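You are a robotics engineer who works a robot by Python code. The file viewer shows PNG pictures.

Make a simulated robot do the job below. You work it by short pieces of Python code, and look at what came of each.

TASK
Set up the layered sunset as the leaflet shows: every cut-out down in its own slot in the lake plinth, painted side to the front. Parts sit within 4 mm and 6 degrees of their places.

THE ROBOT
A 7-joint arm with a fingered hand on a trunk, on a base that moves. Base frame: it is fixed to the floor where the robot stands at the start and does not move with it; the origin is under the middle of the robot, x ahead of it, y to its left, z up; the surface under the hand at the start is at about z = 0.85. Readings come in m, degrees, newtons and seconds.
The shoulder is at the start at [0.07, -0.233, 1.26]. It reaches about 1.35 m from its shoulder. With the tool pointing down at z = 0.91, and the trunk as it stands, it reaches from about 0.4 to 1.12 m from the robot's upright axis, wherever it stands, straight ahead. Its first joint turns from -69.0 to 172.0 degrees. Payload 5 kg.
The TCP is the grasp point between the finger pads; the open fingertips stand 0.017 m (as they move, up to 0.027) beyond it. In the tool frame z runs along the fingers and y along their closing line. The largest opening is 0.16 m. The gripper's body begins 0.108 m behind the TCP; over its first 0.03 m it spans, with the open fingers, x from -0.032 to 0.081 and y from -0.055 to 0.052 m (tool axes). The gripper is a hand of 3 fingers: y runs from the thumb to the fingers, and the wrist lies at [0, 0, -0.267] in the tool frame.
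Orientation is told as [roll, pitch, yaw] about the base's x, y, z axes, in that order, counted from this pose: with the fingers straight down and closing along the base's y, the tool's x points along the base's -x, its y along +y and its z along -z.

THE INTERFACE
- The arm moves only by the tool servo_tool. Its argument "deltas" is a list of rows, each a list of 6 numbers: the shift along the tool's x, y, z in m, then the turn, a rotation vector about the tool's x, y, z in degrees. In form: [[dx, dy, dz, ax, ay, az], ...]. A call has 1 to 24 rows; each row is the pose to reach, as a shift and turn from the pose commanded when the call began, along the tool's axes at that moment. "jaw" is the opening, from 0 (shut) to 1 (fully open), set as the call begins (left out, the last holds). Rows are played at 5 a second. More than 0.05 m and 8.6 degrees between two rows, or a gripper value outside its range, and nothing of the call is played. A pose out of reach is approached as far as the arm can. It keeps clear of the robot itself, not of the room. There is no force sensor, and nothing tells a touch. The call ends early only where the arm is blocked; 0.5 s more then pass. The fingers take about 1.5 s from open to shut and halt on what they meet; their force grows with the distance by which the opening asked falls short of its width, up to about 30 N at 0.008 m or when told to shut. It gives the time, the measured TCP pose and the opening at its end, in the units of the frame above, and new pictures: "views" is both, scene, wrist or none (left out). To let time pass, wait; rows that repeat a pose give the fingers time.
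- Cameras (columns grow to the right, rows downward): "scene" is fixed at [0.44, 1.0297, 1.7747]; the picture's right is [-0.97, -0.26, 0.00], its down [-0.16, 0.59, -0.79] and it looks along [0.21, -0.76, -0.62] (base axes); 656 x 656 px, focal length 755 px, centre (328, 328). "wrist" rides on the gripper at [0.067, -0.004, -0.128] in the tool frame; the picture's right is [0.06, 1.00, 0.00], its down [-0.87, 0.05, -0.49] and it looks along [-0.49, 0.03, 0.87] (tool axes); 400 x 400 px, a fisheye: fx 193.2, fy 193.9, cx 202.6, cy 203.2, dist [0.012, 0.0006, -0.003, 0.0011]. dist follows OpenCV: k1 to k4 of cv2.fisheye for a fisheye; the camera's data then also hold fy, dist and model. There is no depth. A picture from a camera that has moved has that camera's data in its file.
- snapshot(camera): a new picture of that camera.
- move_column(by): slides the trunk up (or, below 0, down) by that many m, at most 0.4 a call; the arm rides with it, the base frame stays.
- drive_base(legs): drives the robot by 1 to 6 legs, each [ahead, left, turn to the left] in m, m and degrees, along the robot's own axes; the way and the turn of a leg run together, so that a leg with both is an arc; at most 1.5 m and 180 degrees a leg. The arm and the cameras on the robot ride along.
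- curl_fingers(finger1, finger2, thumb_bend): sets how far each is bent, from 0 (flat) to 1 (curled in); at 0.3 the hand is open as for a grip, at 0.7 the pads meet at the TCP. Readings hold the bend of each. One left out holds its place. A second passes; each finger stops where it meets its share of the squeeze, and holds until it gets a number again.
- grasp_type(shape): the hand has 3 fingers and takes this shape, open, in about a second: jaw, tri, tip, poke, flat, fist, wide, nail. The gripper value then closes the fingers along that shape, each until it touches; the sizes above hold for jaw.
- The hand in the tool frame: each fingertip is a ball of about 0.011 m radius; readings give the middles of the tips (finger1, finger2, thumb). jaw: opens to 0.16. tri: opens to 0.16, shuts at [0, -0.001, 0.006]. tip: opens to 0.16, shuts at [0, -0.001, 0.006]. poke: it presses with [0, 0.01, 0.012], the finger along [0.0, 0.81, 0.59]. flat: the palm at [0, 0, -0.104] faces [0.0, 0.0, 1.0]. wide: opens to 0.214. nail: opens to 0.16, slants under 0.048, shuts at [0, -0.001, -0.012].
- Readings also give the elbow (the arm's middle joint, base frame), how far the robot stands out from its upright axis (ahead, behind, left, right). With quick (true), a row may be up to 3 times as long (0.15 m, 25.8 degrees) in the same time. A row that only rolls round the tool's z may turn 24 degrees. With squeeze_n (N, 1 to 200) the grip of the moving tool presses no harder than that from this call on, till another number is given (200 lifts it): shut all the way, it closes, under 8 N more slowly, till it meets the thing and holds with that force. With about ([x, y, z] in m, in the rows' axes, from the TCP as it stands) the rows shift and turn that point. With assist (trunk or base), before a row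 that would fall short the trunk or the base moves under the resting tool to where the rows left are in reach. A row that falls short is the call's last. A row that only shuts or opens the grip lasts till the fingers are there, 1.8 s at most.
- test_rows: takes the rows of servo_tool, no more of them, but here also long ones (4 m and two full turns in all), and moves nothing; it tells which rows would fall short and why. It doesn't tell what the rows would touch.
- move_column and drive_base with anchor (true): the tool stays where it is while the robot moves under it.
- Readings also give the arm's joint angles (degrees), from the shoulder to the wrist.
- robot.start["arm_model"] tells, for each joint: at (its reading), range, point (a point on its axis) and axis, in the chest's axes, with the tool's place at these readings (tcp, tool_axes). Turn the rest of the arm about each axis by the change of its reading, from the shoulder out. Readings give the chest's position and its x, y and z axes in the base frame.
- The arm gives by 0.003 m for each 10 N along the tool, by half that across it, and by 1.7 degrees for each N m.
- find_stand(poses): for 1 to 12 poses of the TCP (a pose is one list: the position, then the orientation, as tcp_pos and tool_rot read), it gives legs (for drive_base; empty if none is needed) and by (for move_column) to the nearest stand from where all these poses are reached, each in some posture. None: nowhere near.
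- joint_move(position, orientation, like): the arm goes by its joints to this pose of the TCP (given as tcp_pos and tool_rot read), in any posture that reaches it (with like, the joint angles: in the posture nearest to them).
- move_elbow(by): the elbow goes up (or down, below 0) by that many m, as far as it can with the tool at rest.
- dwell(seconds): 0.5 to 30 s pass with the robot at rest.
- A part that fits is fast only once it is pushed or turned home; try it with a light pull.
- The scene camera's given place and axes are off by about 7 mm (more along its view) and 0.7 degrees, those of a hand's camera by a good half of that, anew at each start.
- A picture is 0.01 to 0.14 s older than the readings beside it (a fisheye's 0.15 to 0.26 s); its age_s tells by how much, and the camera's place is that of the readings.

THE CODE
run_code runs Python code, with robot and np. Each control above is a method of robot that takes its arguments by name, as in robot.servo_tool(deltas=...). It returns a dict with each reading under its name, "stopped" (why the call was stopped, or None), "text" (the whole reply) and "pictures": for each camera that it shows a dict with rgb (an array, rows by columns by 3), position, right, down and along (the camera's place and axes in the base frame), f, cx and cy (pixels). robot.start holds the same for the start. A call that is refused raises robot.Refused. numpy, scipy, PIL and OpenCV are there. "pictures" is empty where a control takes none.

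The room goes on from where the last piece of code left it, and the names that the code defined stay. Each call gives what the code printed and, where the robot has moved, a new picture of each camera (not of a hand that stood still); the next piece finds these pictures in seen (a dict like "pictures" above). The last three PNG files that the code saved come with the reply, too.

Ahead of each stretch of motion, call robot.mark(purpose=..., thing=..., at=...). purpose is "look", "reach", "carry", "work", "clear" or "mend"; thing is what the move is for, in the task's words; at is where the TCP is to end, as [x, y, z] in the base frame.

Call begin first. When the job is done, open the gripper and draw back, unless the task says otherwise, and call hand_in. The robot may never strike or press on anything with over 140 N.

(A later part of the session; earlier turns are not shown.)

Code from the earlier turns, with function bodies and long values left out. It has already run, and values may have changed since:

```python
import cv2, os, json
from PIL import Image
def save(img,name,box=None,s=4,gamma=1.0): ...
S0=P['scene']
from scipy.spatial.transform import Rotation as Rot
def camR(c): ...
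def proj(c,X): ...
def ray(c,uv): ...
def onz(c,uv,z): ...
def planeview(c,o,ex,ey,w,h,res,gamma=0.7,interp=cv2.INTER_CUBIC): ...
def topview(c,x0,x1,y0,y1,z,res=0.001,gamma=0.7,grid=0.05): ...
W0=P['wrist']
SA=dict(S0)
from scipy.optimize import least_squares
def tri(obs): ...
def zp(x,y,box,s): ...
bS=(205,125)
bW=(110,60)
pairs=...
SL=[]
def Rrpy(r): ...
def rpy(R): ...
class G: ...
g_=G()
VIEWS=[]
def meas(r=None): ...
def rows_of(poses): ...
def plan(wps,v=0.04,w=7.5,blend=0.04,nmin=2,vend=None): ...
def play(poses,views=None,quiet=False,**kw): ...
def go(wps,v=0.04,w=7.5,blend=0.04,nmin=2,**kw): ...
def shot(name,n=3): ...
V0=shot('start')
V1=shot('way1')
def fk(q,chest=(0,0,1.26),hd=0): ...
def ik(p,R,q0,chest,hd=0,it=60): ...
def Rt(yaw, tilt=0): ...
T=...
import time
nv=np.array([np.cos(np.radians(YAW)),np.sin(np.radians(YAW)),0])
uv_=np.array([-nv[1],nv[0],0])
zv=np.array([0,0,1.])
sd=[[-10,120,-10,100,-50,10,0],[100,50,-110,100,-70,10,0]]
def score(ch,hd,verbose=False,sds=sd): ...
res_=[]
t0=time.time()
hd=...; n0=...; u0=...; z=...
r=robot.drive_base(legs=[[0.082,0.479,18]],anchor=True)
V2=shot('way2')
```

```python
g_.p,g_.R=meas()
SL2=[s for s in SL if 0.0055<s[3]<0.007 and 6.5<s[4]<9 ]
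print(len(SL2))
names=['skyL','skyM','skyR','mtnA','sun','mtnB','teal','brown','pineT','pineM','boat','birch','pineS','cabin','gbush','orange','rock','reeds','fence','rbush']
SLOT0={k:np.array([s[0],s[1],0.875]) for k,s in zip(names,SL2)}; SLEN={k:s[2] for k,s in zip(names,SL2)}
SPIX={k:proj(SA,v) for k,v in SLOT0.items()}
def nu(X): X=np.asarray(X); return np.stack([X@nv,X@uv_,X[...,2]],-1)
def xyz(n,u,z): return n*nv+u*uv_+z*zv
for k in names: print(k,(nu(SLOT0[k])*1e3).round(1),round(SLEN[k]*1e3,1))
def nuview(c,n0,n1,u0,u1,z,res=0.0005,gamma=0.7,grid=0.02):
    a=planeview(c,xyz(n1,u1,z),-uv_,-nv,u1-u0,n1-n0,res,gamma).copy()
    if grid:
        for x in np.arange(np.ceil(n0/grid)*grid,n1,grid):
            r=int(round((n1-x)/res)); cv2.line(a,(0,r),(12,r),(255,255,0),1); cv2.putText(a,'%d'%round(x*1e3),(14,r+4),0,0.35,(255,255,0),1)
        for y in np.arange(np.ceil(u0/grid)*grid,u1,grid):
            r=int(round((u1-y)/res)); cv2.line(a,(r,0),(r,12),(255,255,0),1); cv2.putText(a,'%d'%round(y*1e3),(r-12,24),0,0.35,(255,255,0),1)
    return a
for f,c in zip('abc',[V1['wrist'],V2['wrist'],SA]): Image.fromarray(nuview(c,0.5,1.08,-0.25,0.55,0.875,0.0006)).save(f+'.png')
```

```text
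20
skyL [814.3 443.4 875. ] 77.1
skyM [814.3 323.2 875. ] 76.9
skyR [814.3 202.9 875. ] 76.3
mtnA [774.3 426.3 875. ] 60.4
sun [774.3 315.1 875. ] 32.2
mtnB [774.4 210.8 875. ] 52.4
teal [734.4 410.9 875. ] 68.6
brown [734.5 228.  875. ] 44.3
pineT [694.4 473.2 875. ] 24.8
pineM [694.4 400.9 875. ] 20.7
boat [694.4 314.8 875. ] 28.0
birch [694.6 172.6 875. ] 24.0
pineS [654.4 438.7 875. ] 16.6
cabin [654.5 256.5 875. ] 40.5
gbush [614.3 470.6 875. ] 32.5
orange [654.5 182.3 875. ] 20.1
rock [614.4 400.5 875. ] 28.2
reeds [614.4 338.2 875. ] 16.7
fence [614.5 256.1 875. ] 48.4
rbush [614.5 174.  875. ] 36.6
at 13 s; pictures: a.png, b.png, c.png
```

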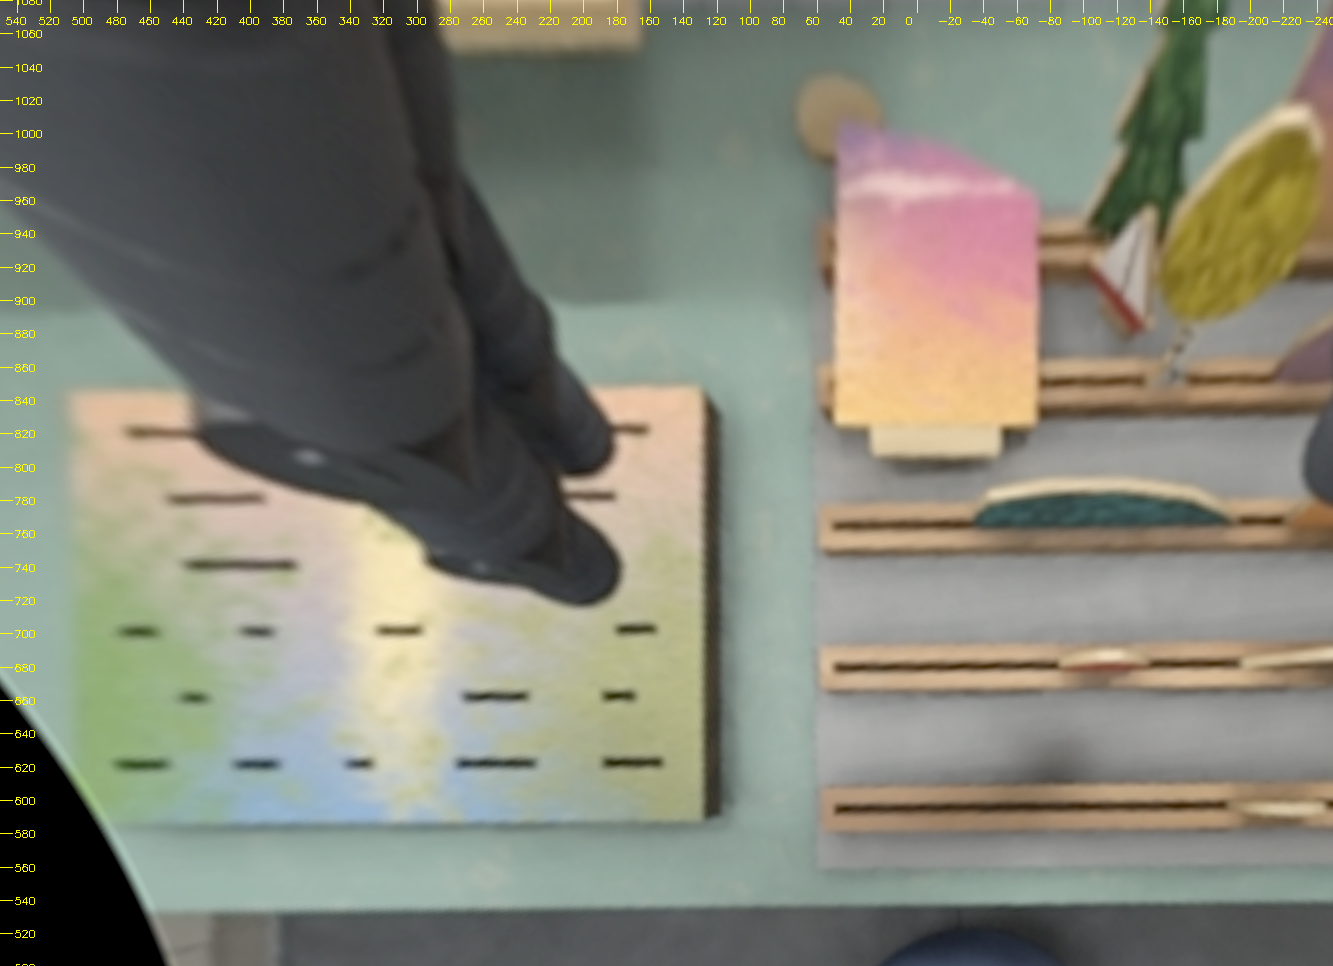

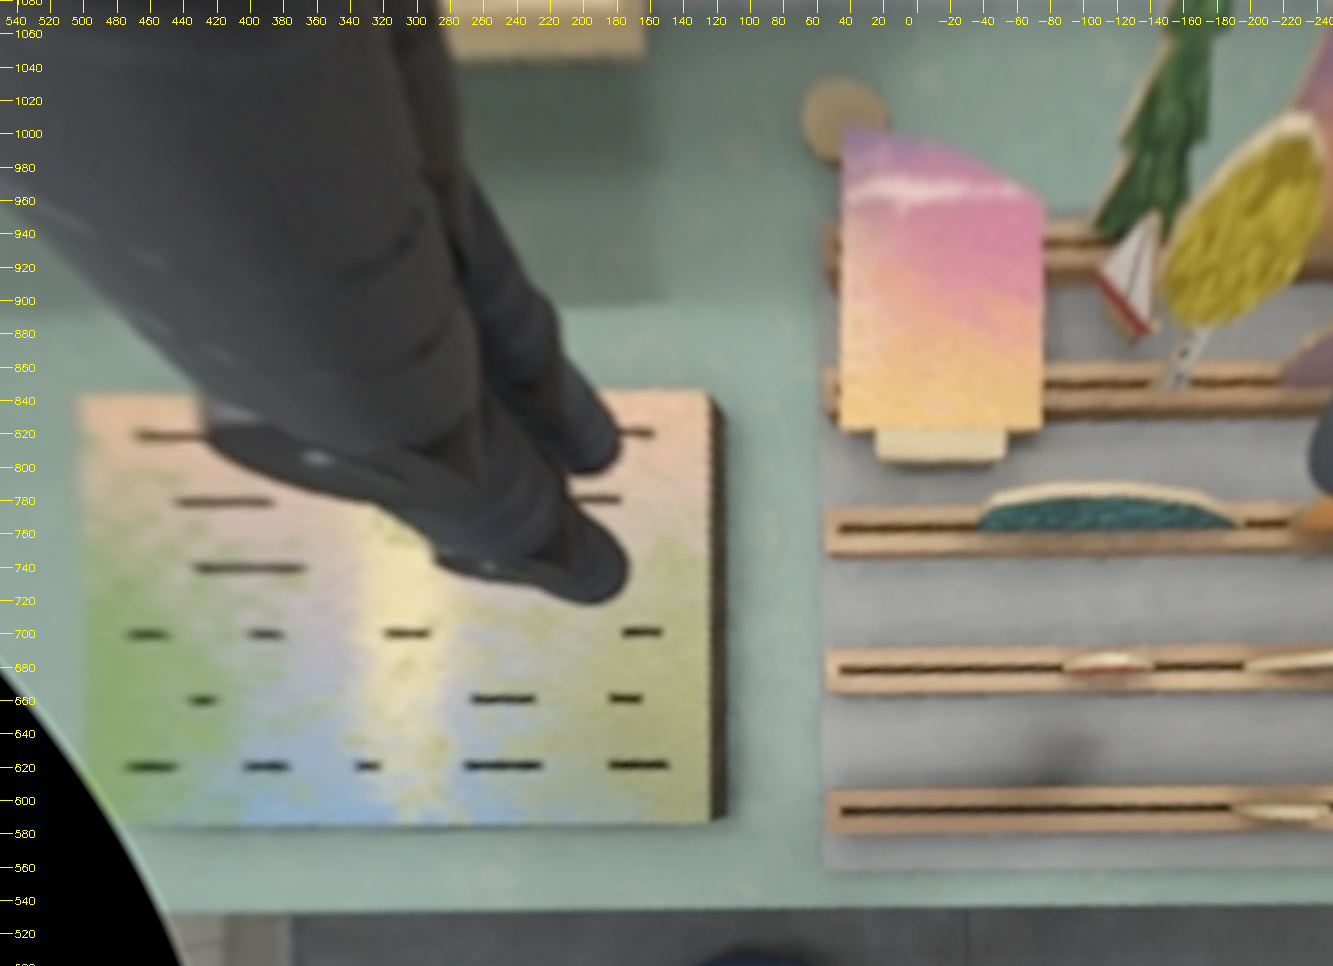

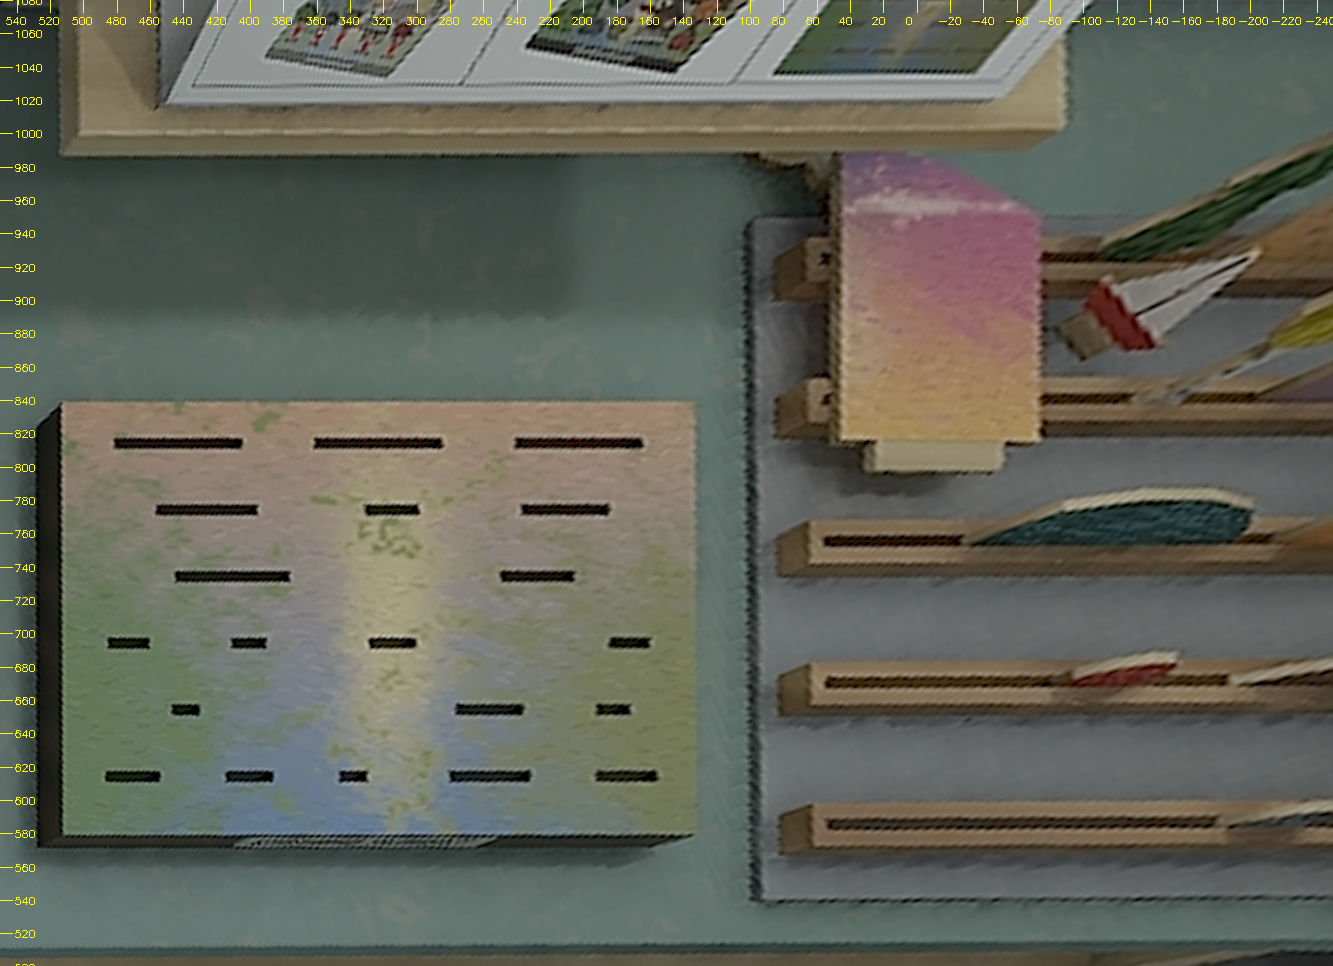

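```python
from scipy.special import erf
def rv(v): return Rot.from_rotvec(v).as_matrix()
def setcam(c,pos,R):
    d=dict(c); d['position']=np.array(pos); d['right'],d['down'],d['along']=R[:,0],R[:,1],R[:,2]; return d
def orth(R): U,_,Vt=np.linalg.svd(R); return U@Vt
# nominal mount
ms=[(V['R'].T@(V['wrist']['position']-V['p']),V['R'].T@camR(V['wrist'])) for V in VIEWS]
print([m[0].round(4) for m in ms]); MP0=np.mean([m[0] for m in ms],0); MR0=orth(np.mean([m[1] for m in ms],0)); print(MR0.round(4))
M=G(); M.mount=np.zeros(6); M.scene=np.zeros(6); M.pl=np.array([0.0075,-0.005,0,0.875,0]); M.rack=np.array([0.594,0.085,0,0.875,0.046,-0.457])
SN={k:np.array([round((nu(v)[0]-0.8143)/0.04)*0.04,nu(v)[1]-0.3232]) for k,v in SLOT0.items()}
def slotpos(k,pl=None,du=0,dn=0):
    pl=M.pl if pl is None else pl
    a,b=SN[k]; a=a+dn; b=b*(1+pl[4])+du
    return xyz(0.8143+pl[0]+a-pl[2]*b,0.3232+pl[1]+b+pl[2]*a,pl[3])
def railpos(i,u,rk=None):
    rk=M.rack if rk is None else rk
    return xyz(rk[0]+i*rk[1]-rk[2]*(u+0.2),u+rk[2]*(i-2)*rk[1],rk[3])
def toolpose(V,d=None):
    d=V.get('d',np.zeros(6)) if d is None else d
    p=V['wrist']['position']; R=orth(camR(V['wrist']))@MR0.T; p=p-R@MP0
    return p+d[:3],rv(d[3:])@R
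def wcam(V,d=None,mount=None):
    mount=M.mount if mount is None else mount
    p,R=toolpose(V,d); return setcam(V['wrist'],p+R@(MP0+mount[:3]),R@rv(mount[3:])@MR0)
def scam(c=None,s=None):
    s=M.scene if s is None else s
    return setcam(SA if c is None else c,S0['position']+s[:3],rv(s[3:])@orth(camR(S0)))
def lin(c): return ((c['rgb']/255.)**1.0).mean(2)
def box(x,h,s): return 0.5*(erf((x+h)/s/1.4142)-erf((x-h)/s/1.4142))
def patch(c,X,hn,hu):
    cs=np.array([X+a*hn*nv+b*hu*uv_ for a in(-1,0,1) for b in(-1,0,1)]); q=proj(c,cs); H,W=c['rgb'].shape[:2]
    if q.min()<2 or q.max()>W-3: return None
    if c.get('model') and np.hypot(*(q-[c['cx'],c['cy']]).T).max()>222: return None
    xx,yy=np.meshgrid(np.arange(int(q[:,0].min()),int(q[:,0].max())+2),np.arange(int(q[:,1].min()),int(q[:,1].max())+2))
    Y=onz(c,np.stack([xx,yy],-1).astype(float),X[2])-X; a=Y@nv;b=Y@uv_; m=(abs(a)<hn)&(abs(b)<hu)
    J=np.stack([proj(c,X+1e-3*nv)-proj(c,X),proj(c,X+1e-3*uv_)-proj(c,X)],1)/1e-3; Ji=np.linalg.inv(J)
    return a[m],b[m],c['rgb'][yy[m],xx[m]].mean(1),np.linalg.norm(Ji,axis=1)
def findslot(c,k,srch=0.006):
    X=slotpos(k); L=SLEN[k]
    for it in range(2):
        o=patch(c,X,0.011+(srch if it==0 else 0),L/2+0.008+(srch if it==0 else 0))
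        if o is None or len(o[0])<25: return None
        a,b,I,mp=o
        def f(x): return (x[2]+x[5]*a*100+x[6]*b*100)*(1-x[3]*box(a-x[0]*1e-3,0.0031,x[4]*mp[0])*box(b-x[1]*1e-3,L/2,x[4]*mp[1]))-I
        bg=np.percentile(I,70); w=np.clip(bg*0.8-I,0,None)+1e-9
        s=least_squares(f,[(w@a)/w.sum()*1e3,(w@b)/w.sum()*1e3,bg,0.8,0.9,0,0],max_nfev=40); x=s.x
        if np.hypot(x[0],x[1])>srch*2e3: return None
        X=X+x[0]*1e-3*nv+x[1]*1e-3*uv_
    rms=np.sqrt(np.mean(s.fun**2))/x[2]
    if x[2]<45 or not(0.5<x[3]<1.25) or rms>(0.055 if c.get('model') else 0.15) or not 0.1<abs(x[4])<1.6: return None
    return proj(c,X)
def findgroove(c,i,u,end=0,srch=0.003):
    X=railpos(i,u)
    for it in range(3):
        o=patch(c,X,0.009,0.008)
        if o is None or len(o[0])<20: return None
        a,b,I,mp=o
        def f(x): return x[2]*(1-x[3]*box(a-x[0]*1e-3,0.003,x[4]*mp[0])*(box(b-x[1]*1e-3+end*0.1,0.1,x[4]*mp[1]) if end else 1+0*x[1]))-I
        s=least_squares(f,[0,0,np.percentile(I,80),0.7,0.9],max_nfev=30); x=s.x
        if abs(x[0])>6 or abs(x[1])>8: return None
        X=X+x[0]*1e-3*nv+(x[1]*1e-3*uv_ if end else 0)
    rms=np.sqrt(np.mean(s.fun**2))/x[2]
    if x[2]<55 or not(0.4<x[3]<1.3) or rms>(0.065 if c.get('model') else 0.15) or not 0.1<abs(x[4])<1.7: return None
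    return proj(c,X)
def detect(c,skip=(),srch=0.006):
    F=[]
    for k in names:
        if k in skip: continue
        q=findslot(c,k,srch)
        if q is not None: F.append(('s',k,q))
    for i in range(5):
        for u in np.arange(0.025,-0.45,-0.025):
            q=findgroove(c,i,u)
            if q is not None: F.append(('g',(i,u),q))
        for e,j in((1,4),(-1,5)):
            q=findgroove(c,i,M.rack[j],e)
            if q is not None: F.append(('e',(i,j),q))
    return F
def fres(c,F,pl,rk):
    out=[]
    if not F: return np.zeros(0)
    X=np.array([slotpos(k,pl) if t=='s' else railpos(k[0],rk[k[1]] if t=='e' else k[1],rk) for t,k,q in F]); Q=np.array([f[2] for f in F])
    p=proj(c,X); d=p-Q; tg=proj(c,X+1e-3*uv_)-p; tg/=np.linalg.norm(tg,axis=1)[:,None]
    t=np.array([f[0] for f in F]); cr=d[:,0]*tg[:,1]-d[:,1]*tg[:,0]; al=(d*tg).sum(1)
    return np.r_[cr/np.where(t=='s',0.12,0.35),(al/np.where(t=='s',0.15,0.5))[t!='g']]
SIGP,SIGR=0.001,np.radians(0.15)
def BA(views,verbose=True):
    def un(x): return x[:6],x[6:12],x[12:17],x[17:23],x[23:].reshape(-1,6)
    def f(x):
        mo,sc,pl,rk,D=un(x); r=[mo[:3]/0.003,mo[3:]/0.006,sc[:3]/0.007,sc[3:]/0.01,[pl[4]/0.01],fres(scam(None,sc),M.SF,pl,rk)]
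        for V,d in zip(views,D):
            w=V.get('w',1); r+=[d[:3]/SIGP*w,d[3:]/SIGR*w,fres(wcam(V,d,mo),V['F'],pl,rk)]
        return np.concatenate(r)
    x0=np.r_[M.mount,M.scene,M.pl,M.rack,np.concatenate([V.get('d',np.zeros(6)) for V in views])]
    s=least_squares(f,x0,loss='soft_l1',f_scale=1.5,x_scale=1e-3,max_nfev=25)
    M.mount,M.scene,M.pl,M.rack,D=un(s.x)
    for V,d in zip(views,D): V['d']=d
    sd_=np.sqrt(np.diag(np.linalg.pinv(s.jac.T@s.jac)))
    fm=lambda d:str((d[:3]*1e3).round(2))+str(np.degrees(d[3:]).round(2))
    if verbose:
        print('mount',fm(M.mount),'+-',fm(sd_[:6]));print('scene',fm(M.scene));print('pl',(M.pl*1e3).round(2),(sd_[12:17]*1e3).round(2));print('rack',(M.rack*1e3).round(2),'rms',np.sqrt(np.mean(s.fun**2)).round(2))
        for V in views[-12:]: print(V['name'],len(V['F']),fm(V['d']),np.sqrt(np.mean(fres(wcam(V),V['F'],M.pl,M.rack)**2)).round(2))
M.scene[:3]=0.0078*nv-0.005*uv_
V0['w']=V1['w']=0.5
for it in range(2):
    M.SF=detect(scam())
    for V in VIEWS: V['F']=detect(wcam(V))
    BA(VIEWS)
print([(V['name'],sum(f[0]=='s' for f in V['F'])) for V in VIEWS],len(M.SF))
```

```text
[array([ 0.0669, -0.0051, -0.1285]), array([ 0.0658, -0.0037, -0.1289]), array([ 0.0682, -0.0033, -0.1291])]
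[[ 6.250e-02 -8.684e-01 -4.919e-01]
 [ 9.980e-01  5.430e-02  3.100e-02]
 [-2.000e-04 -4.929e-01  8.701e-01]]
mount [0.54 0.87 0.38][-0.3  -0.35 -0.08] +- [2.88 2.91 2.8 ][0.17 0.17 0.23]
scene [ 2.87 -5.25  2.09][0.04 0.03 0.32]
pl [ 7.730e+00 -2.010e+00  5.820e+00  8.755e+02  1.000e-01] [3.17 3.13 3.84 3.02 2.1 ]
rack [ 597.97   85.26   12.11  874.16   52.   -451.77] rms 0.37
start 12 [-0.56  0.07 -0.58][-0.08  0.09  0.  ] 0.38
way1 16 [-1.8  -1.72 -0.85][-0.03 -0.14 -0.01] 0.35
way2 17 [0.49 0.47 0.31][ 0.07 -0.05  0.01] 0.41
mount [0.6  0.8  0.38][-0.31 -0.34 -0.08] +- [2.88 2.89 2.8 ][0.15 0.17 0.23]
scene [ 3.1  -4.91  2.08][0.03 0.04 0.3 ]
pl [ 7.6200e+00 -1.9700e+00  5.6500e+00  8.7553e+02  3.0000e-01] [3.17 3.11 3.79 2.98 1.93]
rack [ 597.81   85.21   11.91  874.25   51.98 -451.45] rms 0.37
start 13 [-0.46 -0.07 -0.42][-0.09  0.09  0.02] 0.38
way1 17 [-1.72 -1.7  -0.9 ][-0.03 -0.11 -0.02] 0.36
way2 17 [0.44 0.5  0.28][ 0.07 -0.06  0.01] 0.4
[('start', 10), ('way1', 13), ('way2', 13)] 23
at 13 s; pictures: none, as the robot has not moved
```

```python
def tri_nu(obs):
    X,r=tri(obs); return (nu(X)*1e3).round(1),[list(x) for x in r]
Sc=scam()
for k,v in pairs.items():
    if v: print(k,*tri_nu([(Sc,zp(*v[0],bS,4)),(wcam(V0),zp(*v[1],bW,4))]))
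b=(195,235)
print('shelf top corner',tri_nu([(Sc,zp(385,325,b,9)),(wcam(V1),zp(772,845,(0,0),3))]))
print('shelf low corner',tri_nu([(Sc,zp(385,368,b,9)),(wcam(V1),zp(768,833,(0,0),3))]))
print('boat top',tri_nu([(Sc,zp(876,146,b,9)),(wcam(V1),zp(447,737,(0,0),3))]))
print('birch top',tri_nu([(Sc,zp(455,348,bS,4)),(wcam(V1),zp(355,768,(0,0),3))]))
Image.fromarray(np.hstack([nuview(c,0.78,1.06,-0.2,0.1,0.879,0.0005) for c in(wcam(V2),Sc)])).save('a.png')
save(V2['wrist']['rgb'],'b.png',(100,180,320,330),6,0.8)
```

```text
skyL_tl [ 935.3 -181.9 1007.8] [[np.float64(-0.0), np.float64(-0.1)], [np.float64(0.0), np.float64(-0.1)]]
skyL_tr [ 934.6 -298.5 1052.4] [[np.float64(-0.4), np.float64(-1.0)], [np.float64(0.3), np.float64(-1.0)]]
skyM_tl [ 940.2 -326.9 1052.4] [[np.float64(-0.2), np.float64(-0.4)], [np.float64(0.1), np.float64(-0.4)]]
skyM_tr [ 939.2 -442.3 1051.2] [[np.float64(-0.2), np.float64(-0.5)], [np.float64(0.2), np.float64(-0.5)]]
pineT [ 933.  -123.3 1031.7] [[np.float64(0.2), np.float64(0.3)], [np.float64(-0.1), np.float64(0.3)]]
pineM [ 855.6 -416.3  984.8] [[np.float64(-0.4), np.float64(-0.5)], [np.float64(0.2), np.float64(-0.7)]]
mtnA [ 854.3 -267.5  989.5] [[np.float64(-0.4), np.float64(-0.5)], [np.float64(0.1), np.float64(-0.6)]]
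pineS [ 770.1 -324.5  948.1] [[np.float64(-0.5), np.float64(-0.4)], [np.float64(0.1), np.float64(-0.7)]]
cabin [ 769.7 -409.7  932. ] [[np.float64(-0.9), np.float64(-0.7)], [np.float64(0.2), np.float64(-1.4)]]
mtnB [ 650.7 -336.4  966.6] [[np.float64(-0.7), np.float64(-0.2)], [np.float64(0.1), np.float64(-1.0)]]
rail4R [ 599.9 -451.7  875.6] [[np.float64(-0.4), np.float64(-0.0)], [np.float64(-0.0), np.float64(-0.4)]]
rail4L [592.9  48.6 876.1] [[np.float64(0.1), np.float64(0.0)], [np.float64(-0.0), np.float64(0.1)]]
rail3L [678.1  50.8 876.4] [[np.float64(0.3), np.float64(0.2)], [np.float64(-0.0), np.float64(0.3)]]
matFR [ 562.  -471.2  851.6] [[np.float64(-0.6), np.float64(0.0)], [np.float64(-0.1), np.float64(-0.7)]]
shelf top corner (array([ 901.2,   91.7, 1014.2]), [[np.float64(0.2), np.float64(0.3)], [np.float64(-0.1), np.float64(0.3)]])
shelf low corner (array([ 902.2,   91.6, 1003.5]), [[np.float64(0.2), np.float64(0.2)], [np.float64(-0.1), np.float64(0.3)]])
boat top (array([ 897.4, -119.8,  938.9]), [[np.float64(-0.8), np.float64(-1.1)], [np.float64(0.3), np.float64(-1.3)]])
birch top (array([ 848.6, -149.6, 1025.3]), [[np.float64(-0.3), np.float64(-0.6)], [np.float64(0.3), np.float64(-0.8)]])
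at 13 s; pictures: a.png, b.png
```

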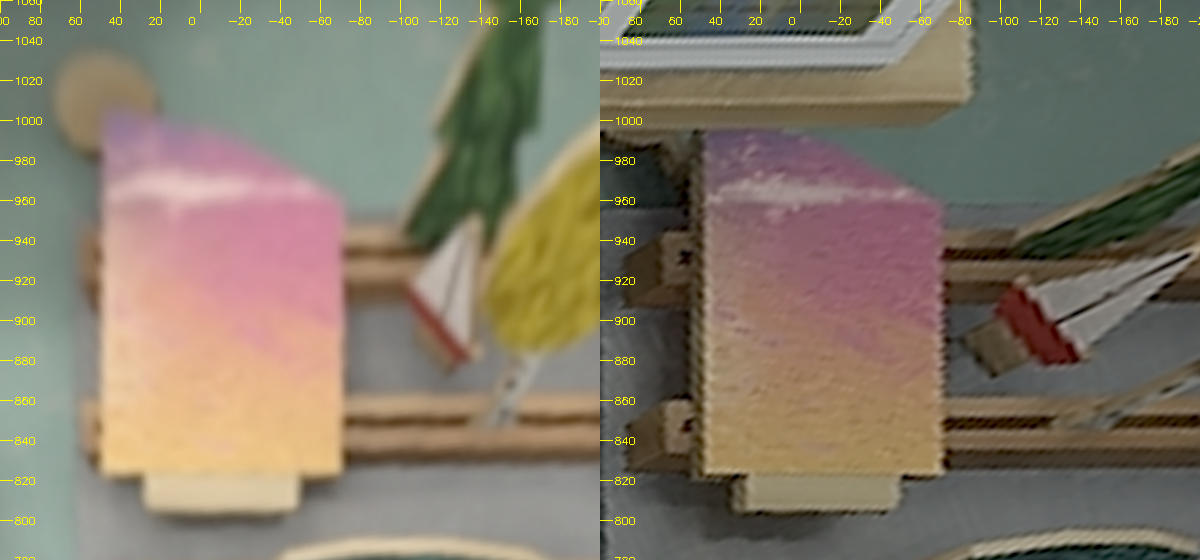

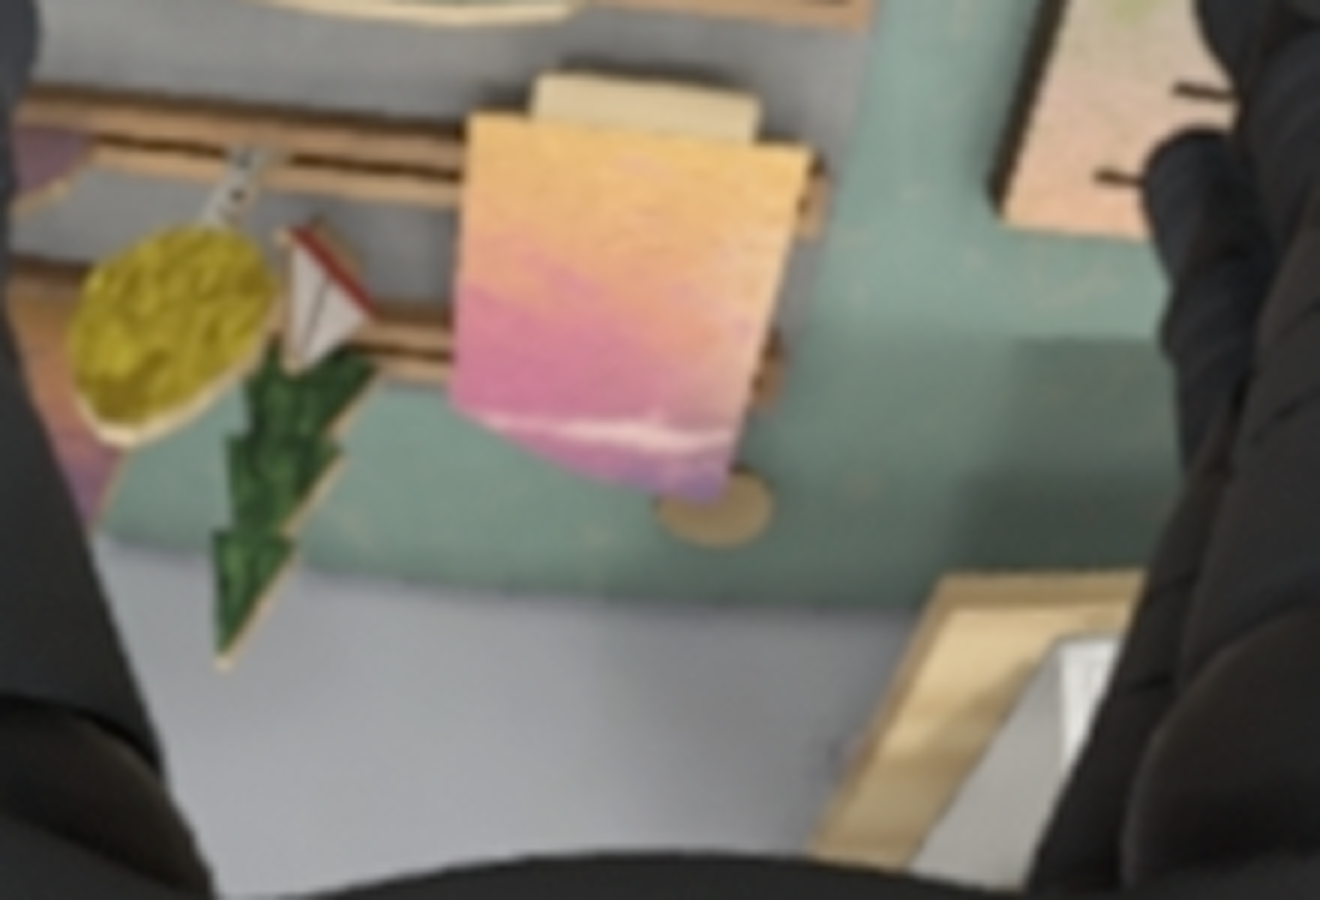

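```python
def toolview(c,V,axis,val,a0,a1,z0,z1,res=0.0003,gamma=0.5):
    p,R=toolpose(V)
    ex=R[:,1] if axis==0 else R[:,0]
    a=planeview(c,p+R[:,axis]*val+ex*a0+R[:,2]*z0,ex,R[:,2],a1-a0,z1-z0,res,gamma).copy()
    for x in np.arange(np.ceil(z0/0.01)*0.01,z1,0.01):
        r=int(round((x-z0)/res)); cv2.line(a,(0,r),(12,r),(255,255,0),1); cv2.putText(a,'%d'%round(x*1e3),(14,r+4),0,0.35,(255,255,0),1)
    for y in np.arange(np.ceil(a0/0.01)*0.01,a1,0.01):
        r=int(round((y-a0)/res)); cv2.line(a,(r,0),(r,12),(255,255,0),1); cv2.putText(a,'%d'%round(y*1e3),(r-10,24),0,0.35,(255,255,0),1)
    return a
Image.fromarray(np.hstack([toolview(wcam(V2),V2,0,0.0,-0.13,0.0,-0.12,0.04),toolview(wcam(V2),V2,0,0.015,0,0.13,-0.12,0.04)])).save('a.png')
Image.fromarray(toolview(scam(V2['scene']),V2,1,0.0,-0.1,0.12,-0.33,0.03,0.0004)).save('b.png')
```

```text
at 13 s; pictures: a.png, b.png
```

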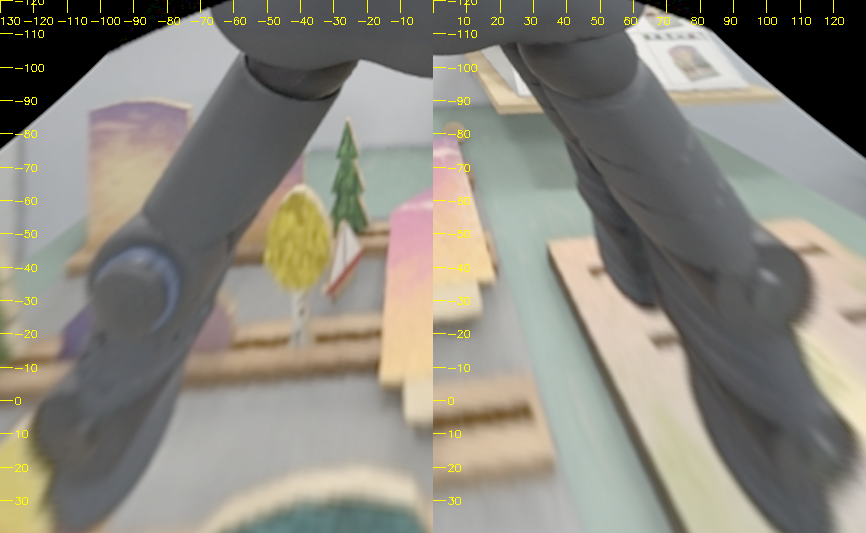

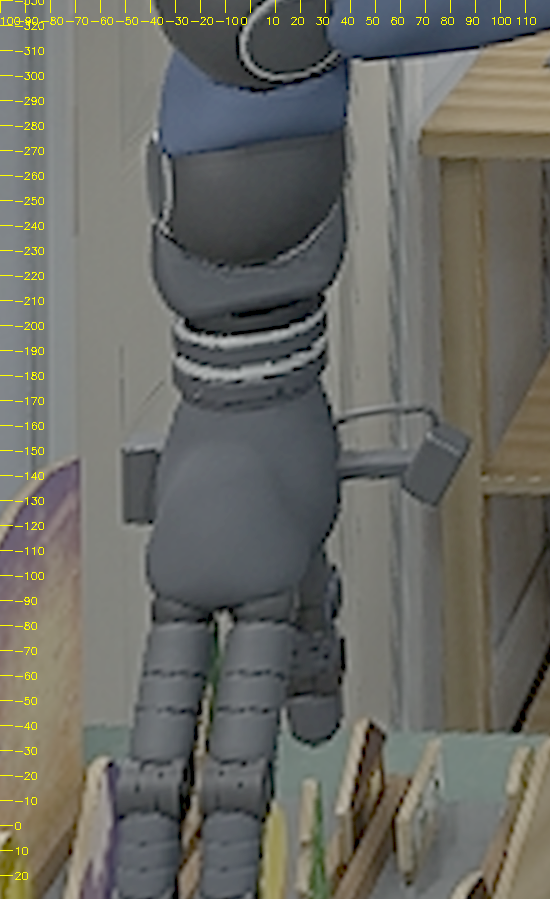

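```python
def Rz(a): return Rot.from_euler('z',a,degrees=True).as_matrix()
Rp=Rt(0,-12); Pg=xyz(0.8945,-0.012,0.8775)
pre=Pg+xyz(0.004,0.002,0.05)
pl=plan([(xyz(0.86,-0.005,1.0),Rt(0,-8)),(pre,Rp)])
print(len(pl),robot.test_rows(deltas=rows_of(pl))['text'])
robot.mark(purpose='reach',thing='right sky panel',at=Pg.tolist())
r=play(pl,jaw=0.83); print(r['fingertips'],r['bend'])
def look(name,ba=False,skip=(),n=3):
    V=shot(name,n); V['cmd']=(g_.p.copy(),g_.R.copy())
    for it in range(2):
        V['F']=detect(wcam(V),skip)
        s=least_squares(lambda d:np.r_[d[:3]/SIGP,d[3:]/SIGR,fres(wcam(V,d),V['F'],M.pl,M.rack)],V.get('d',np.zeros(6)),loss='soft_l1',f_scale=1.5,x_scale=1e-3); V['d']=s.x
    if ba: BA([v for v in VIEWS if len(v.get('F',[]))>=4][-25:])
    p,R=toolpose(V); V['ep']=p-g_.p
    print(name,'feat',len(V['F']),'slots',sum(f[0]=='s' for f in V['F']),'| vs cmd (n,u,z): vis',(nu(p-g_.p)*1e3).round(1),nu(Rot.from_matrix(R@g_.R.T).as_rotvec(degrees=True)).round(2),'cam',(nu(toolpose(V,np.zeros(6))[0]-g_.p)*1e3).round(1),'read',(nu(V['p']-g_.p)*1e3).round(1))
    return V
V3=look('prepink',True)
Image.fromarray(nuview(wcam(V3),0.78,1.1,-0.2,0.14,0.880,0.0003)).save('a.png')
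save(V3['wrist']['rgb'],'b.png',None,3,0.7)
```

```text
9 every row is in reach
fingertips at the last pose, as now bent (base frame): [[0.885, -0.042, 0.926], [0.914, -0.046, 0.92], [0.874, -0.225, 0.925]]
t 16.4 tcp [0.8878, -0.1332, 0.9301] [-0.1, 11.9, -8.0] err mm [-0.6  1.7  2.6] [-0.11 -0.09  0.02] w 0.1318 q [-45.6, 129.2, -2.0, 71.7, -55.5, 47.5, 34.3]
[[0.0149, 0.0767, 0.0066], [-0.0146, 0.077, 0.0063], [0.0001, -0.0797, 0.0045]] [0.37, 0.37, 0.37]
mount [0.6  0.8  0.38][-0.31 -0.34 -0.08] +- [2.88 2.89 2.8 ][0.15 0.17 0.23]
scene [ 3.1  -4.91  2.08][0.03 0.04 0.3 ]
pl [ 7.6200e+00 -1.9700e+00  5.6500e+00  8.7553e+02  3.0000e-01] [3.17 3.11 3.79 2.98 1.93]
rack [ 597.81   85.21   11.91  874.25   51.98 -451.45] rms 0.37
start 13 [-0.46 -0.07 -0.42][-0.09  0.09  0.02] 0.38
way1 17 [-1.72 -1.7  -0.9 ][-0.03 -0.11 -0.02] 0.36
way2 17 [0.44 0.5  0.28][ 0.07 -0.06  0.01] 0.4
prepink feat 3 slots 2 | vs cmd (n,u,z): vis [-0.7  1.1  0.3] [-0.1  -0.3   0.03] cam [-2.7  2.2  2. ] read [-0.8  1.7  2.6]
at 16 s; pictures: scene, wrist, a.png, b.png
```

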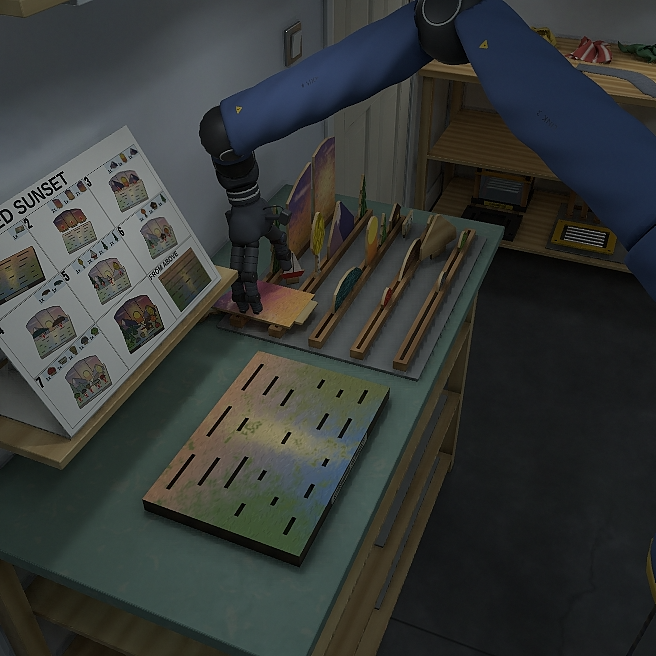

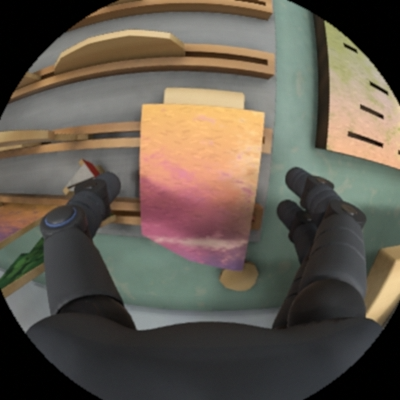

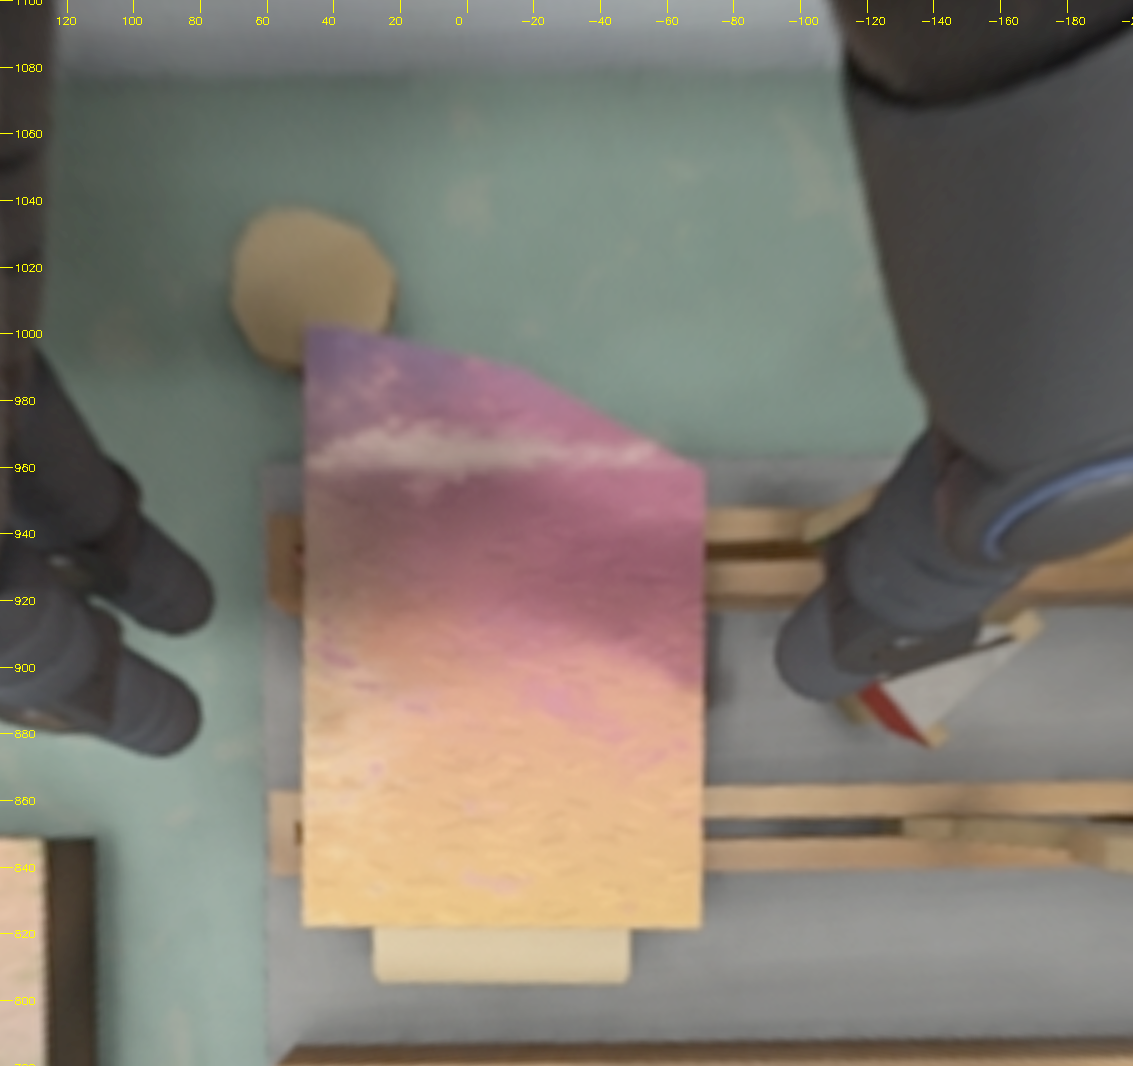

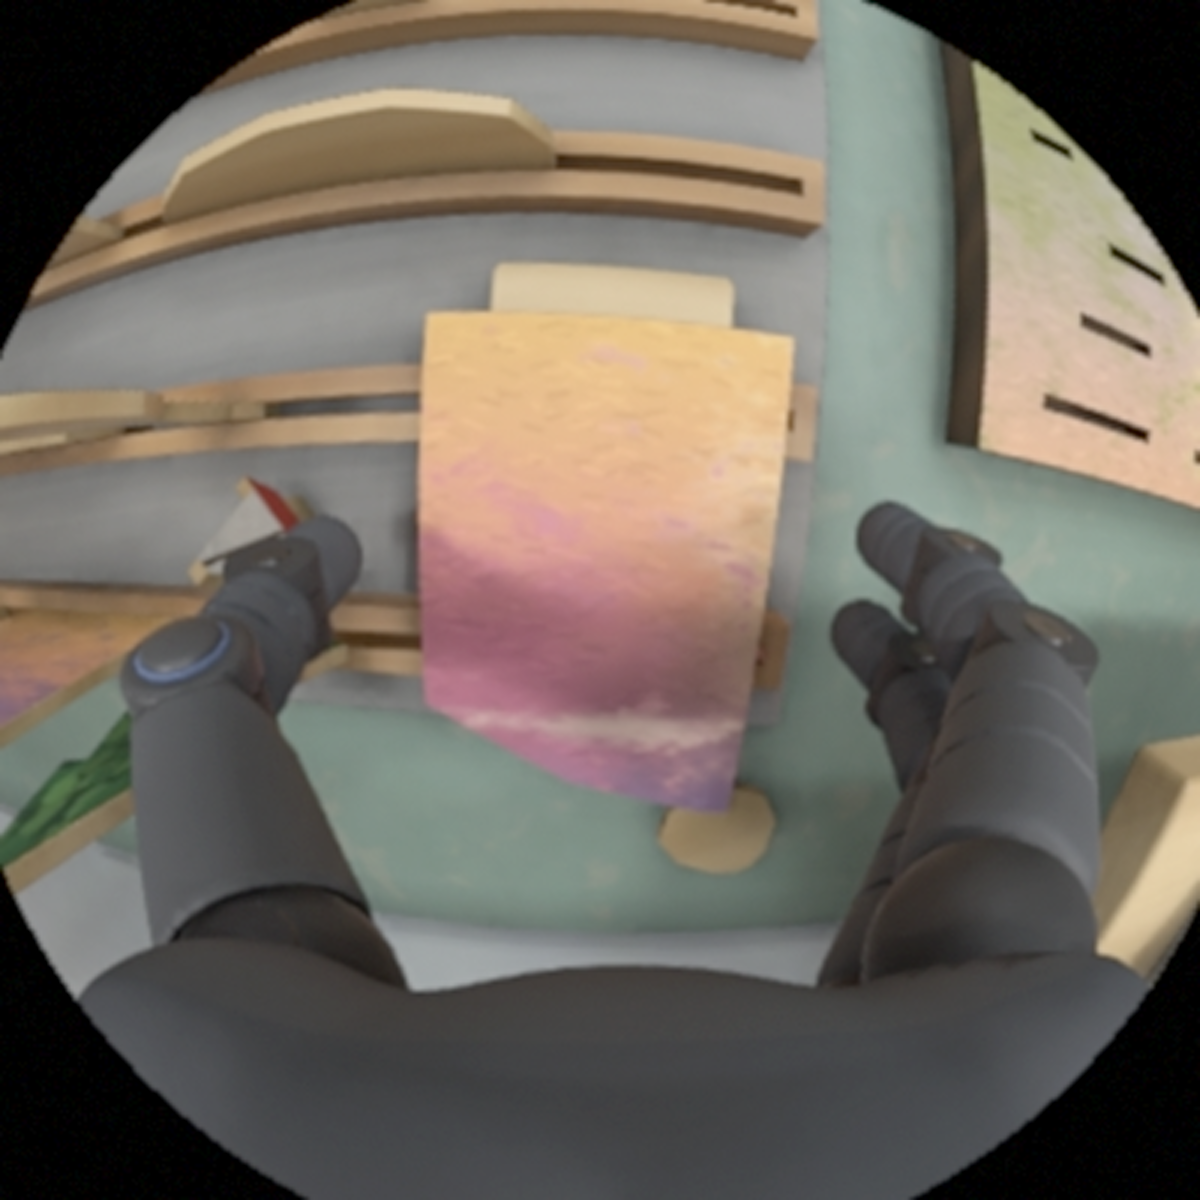

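```python
Pg=xyz(0.894,-0.0100,0.8772)
go([(Pg,Rp)],v=0.018,jaw=0.80)
V4=look('atpink')
r=play([(Pg,Rp)],jaw=0.0,squeeze_n=12); print(r['fingertips'],r['bend'])
V5=look('pinkheld')
save(V4['wrist']['rgb'],'a.png',(40,40,360,330),3,0.7)
save(V5['wrist']['rgb'],'b.png',(40,40,360,330),3,0.7)
save(V5['scene']['rgb'],'c.png',(195,225,335,345),7,0.6)
```

```text
t 17.7 tcp [0.8848, -0.1341, 0.8783] [0.0, 11.9, -7.9] err mm [0.9 0.2 1.1] [-0.01 -0.1   0.1 ] w 0.1261 q [-49.9, 127.5, 0.3, 71.5, -52.7, 45.1, 35.9]
atpink feat 1 slots 0 | vs cmd (n,u,z): vis [-0.6  0.8  1.6] [ 0.04 -0.01  0.01] cam [ 0.1 -0.8  0.6] read [0.9 0.3 1.1]
t 18.8 tcp [0.8851, -0.1337, 0.8786] [0.1, 11.7, -7.9] err mm [1.2 0.6 1.4] [ 0.06 -0.31  0.08] w 0.1131 q [-49.8, 127.4, 0.3, 71.5, -52.7, 45.1, 35.9]
[[0.0145, 0.0677, 0.0065], [-0.0144, 0.0647, 0.0063], [0.0005, -0.0708, 0.0052]] [0.42, 0.43, 0.41]
pinkheld feat 1 slots 0 | vs cmd (n,u,z): vis [ 1.1 -0.6  0.3] [ 0.01 -0.39  0.19] cam [0.5 0.8 1.3] read [1.1 0.8 1.4]
at 19 s; pictures: scene, wrist, a.png, b.png, c.png
```

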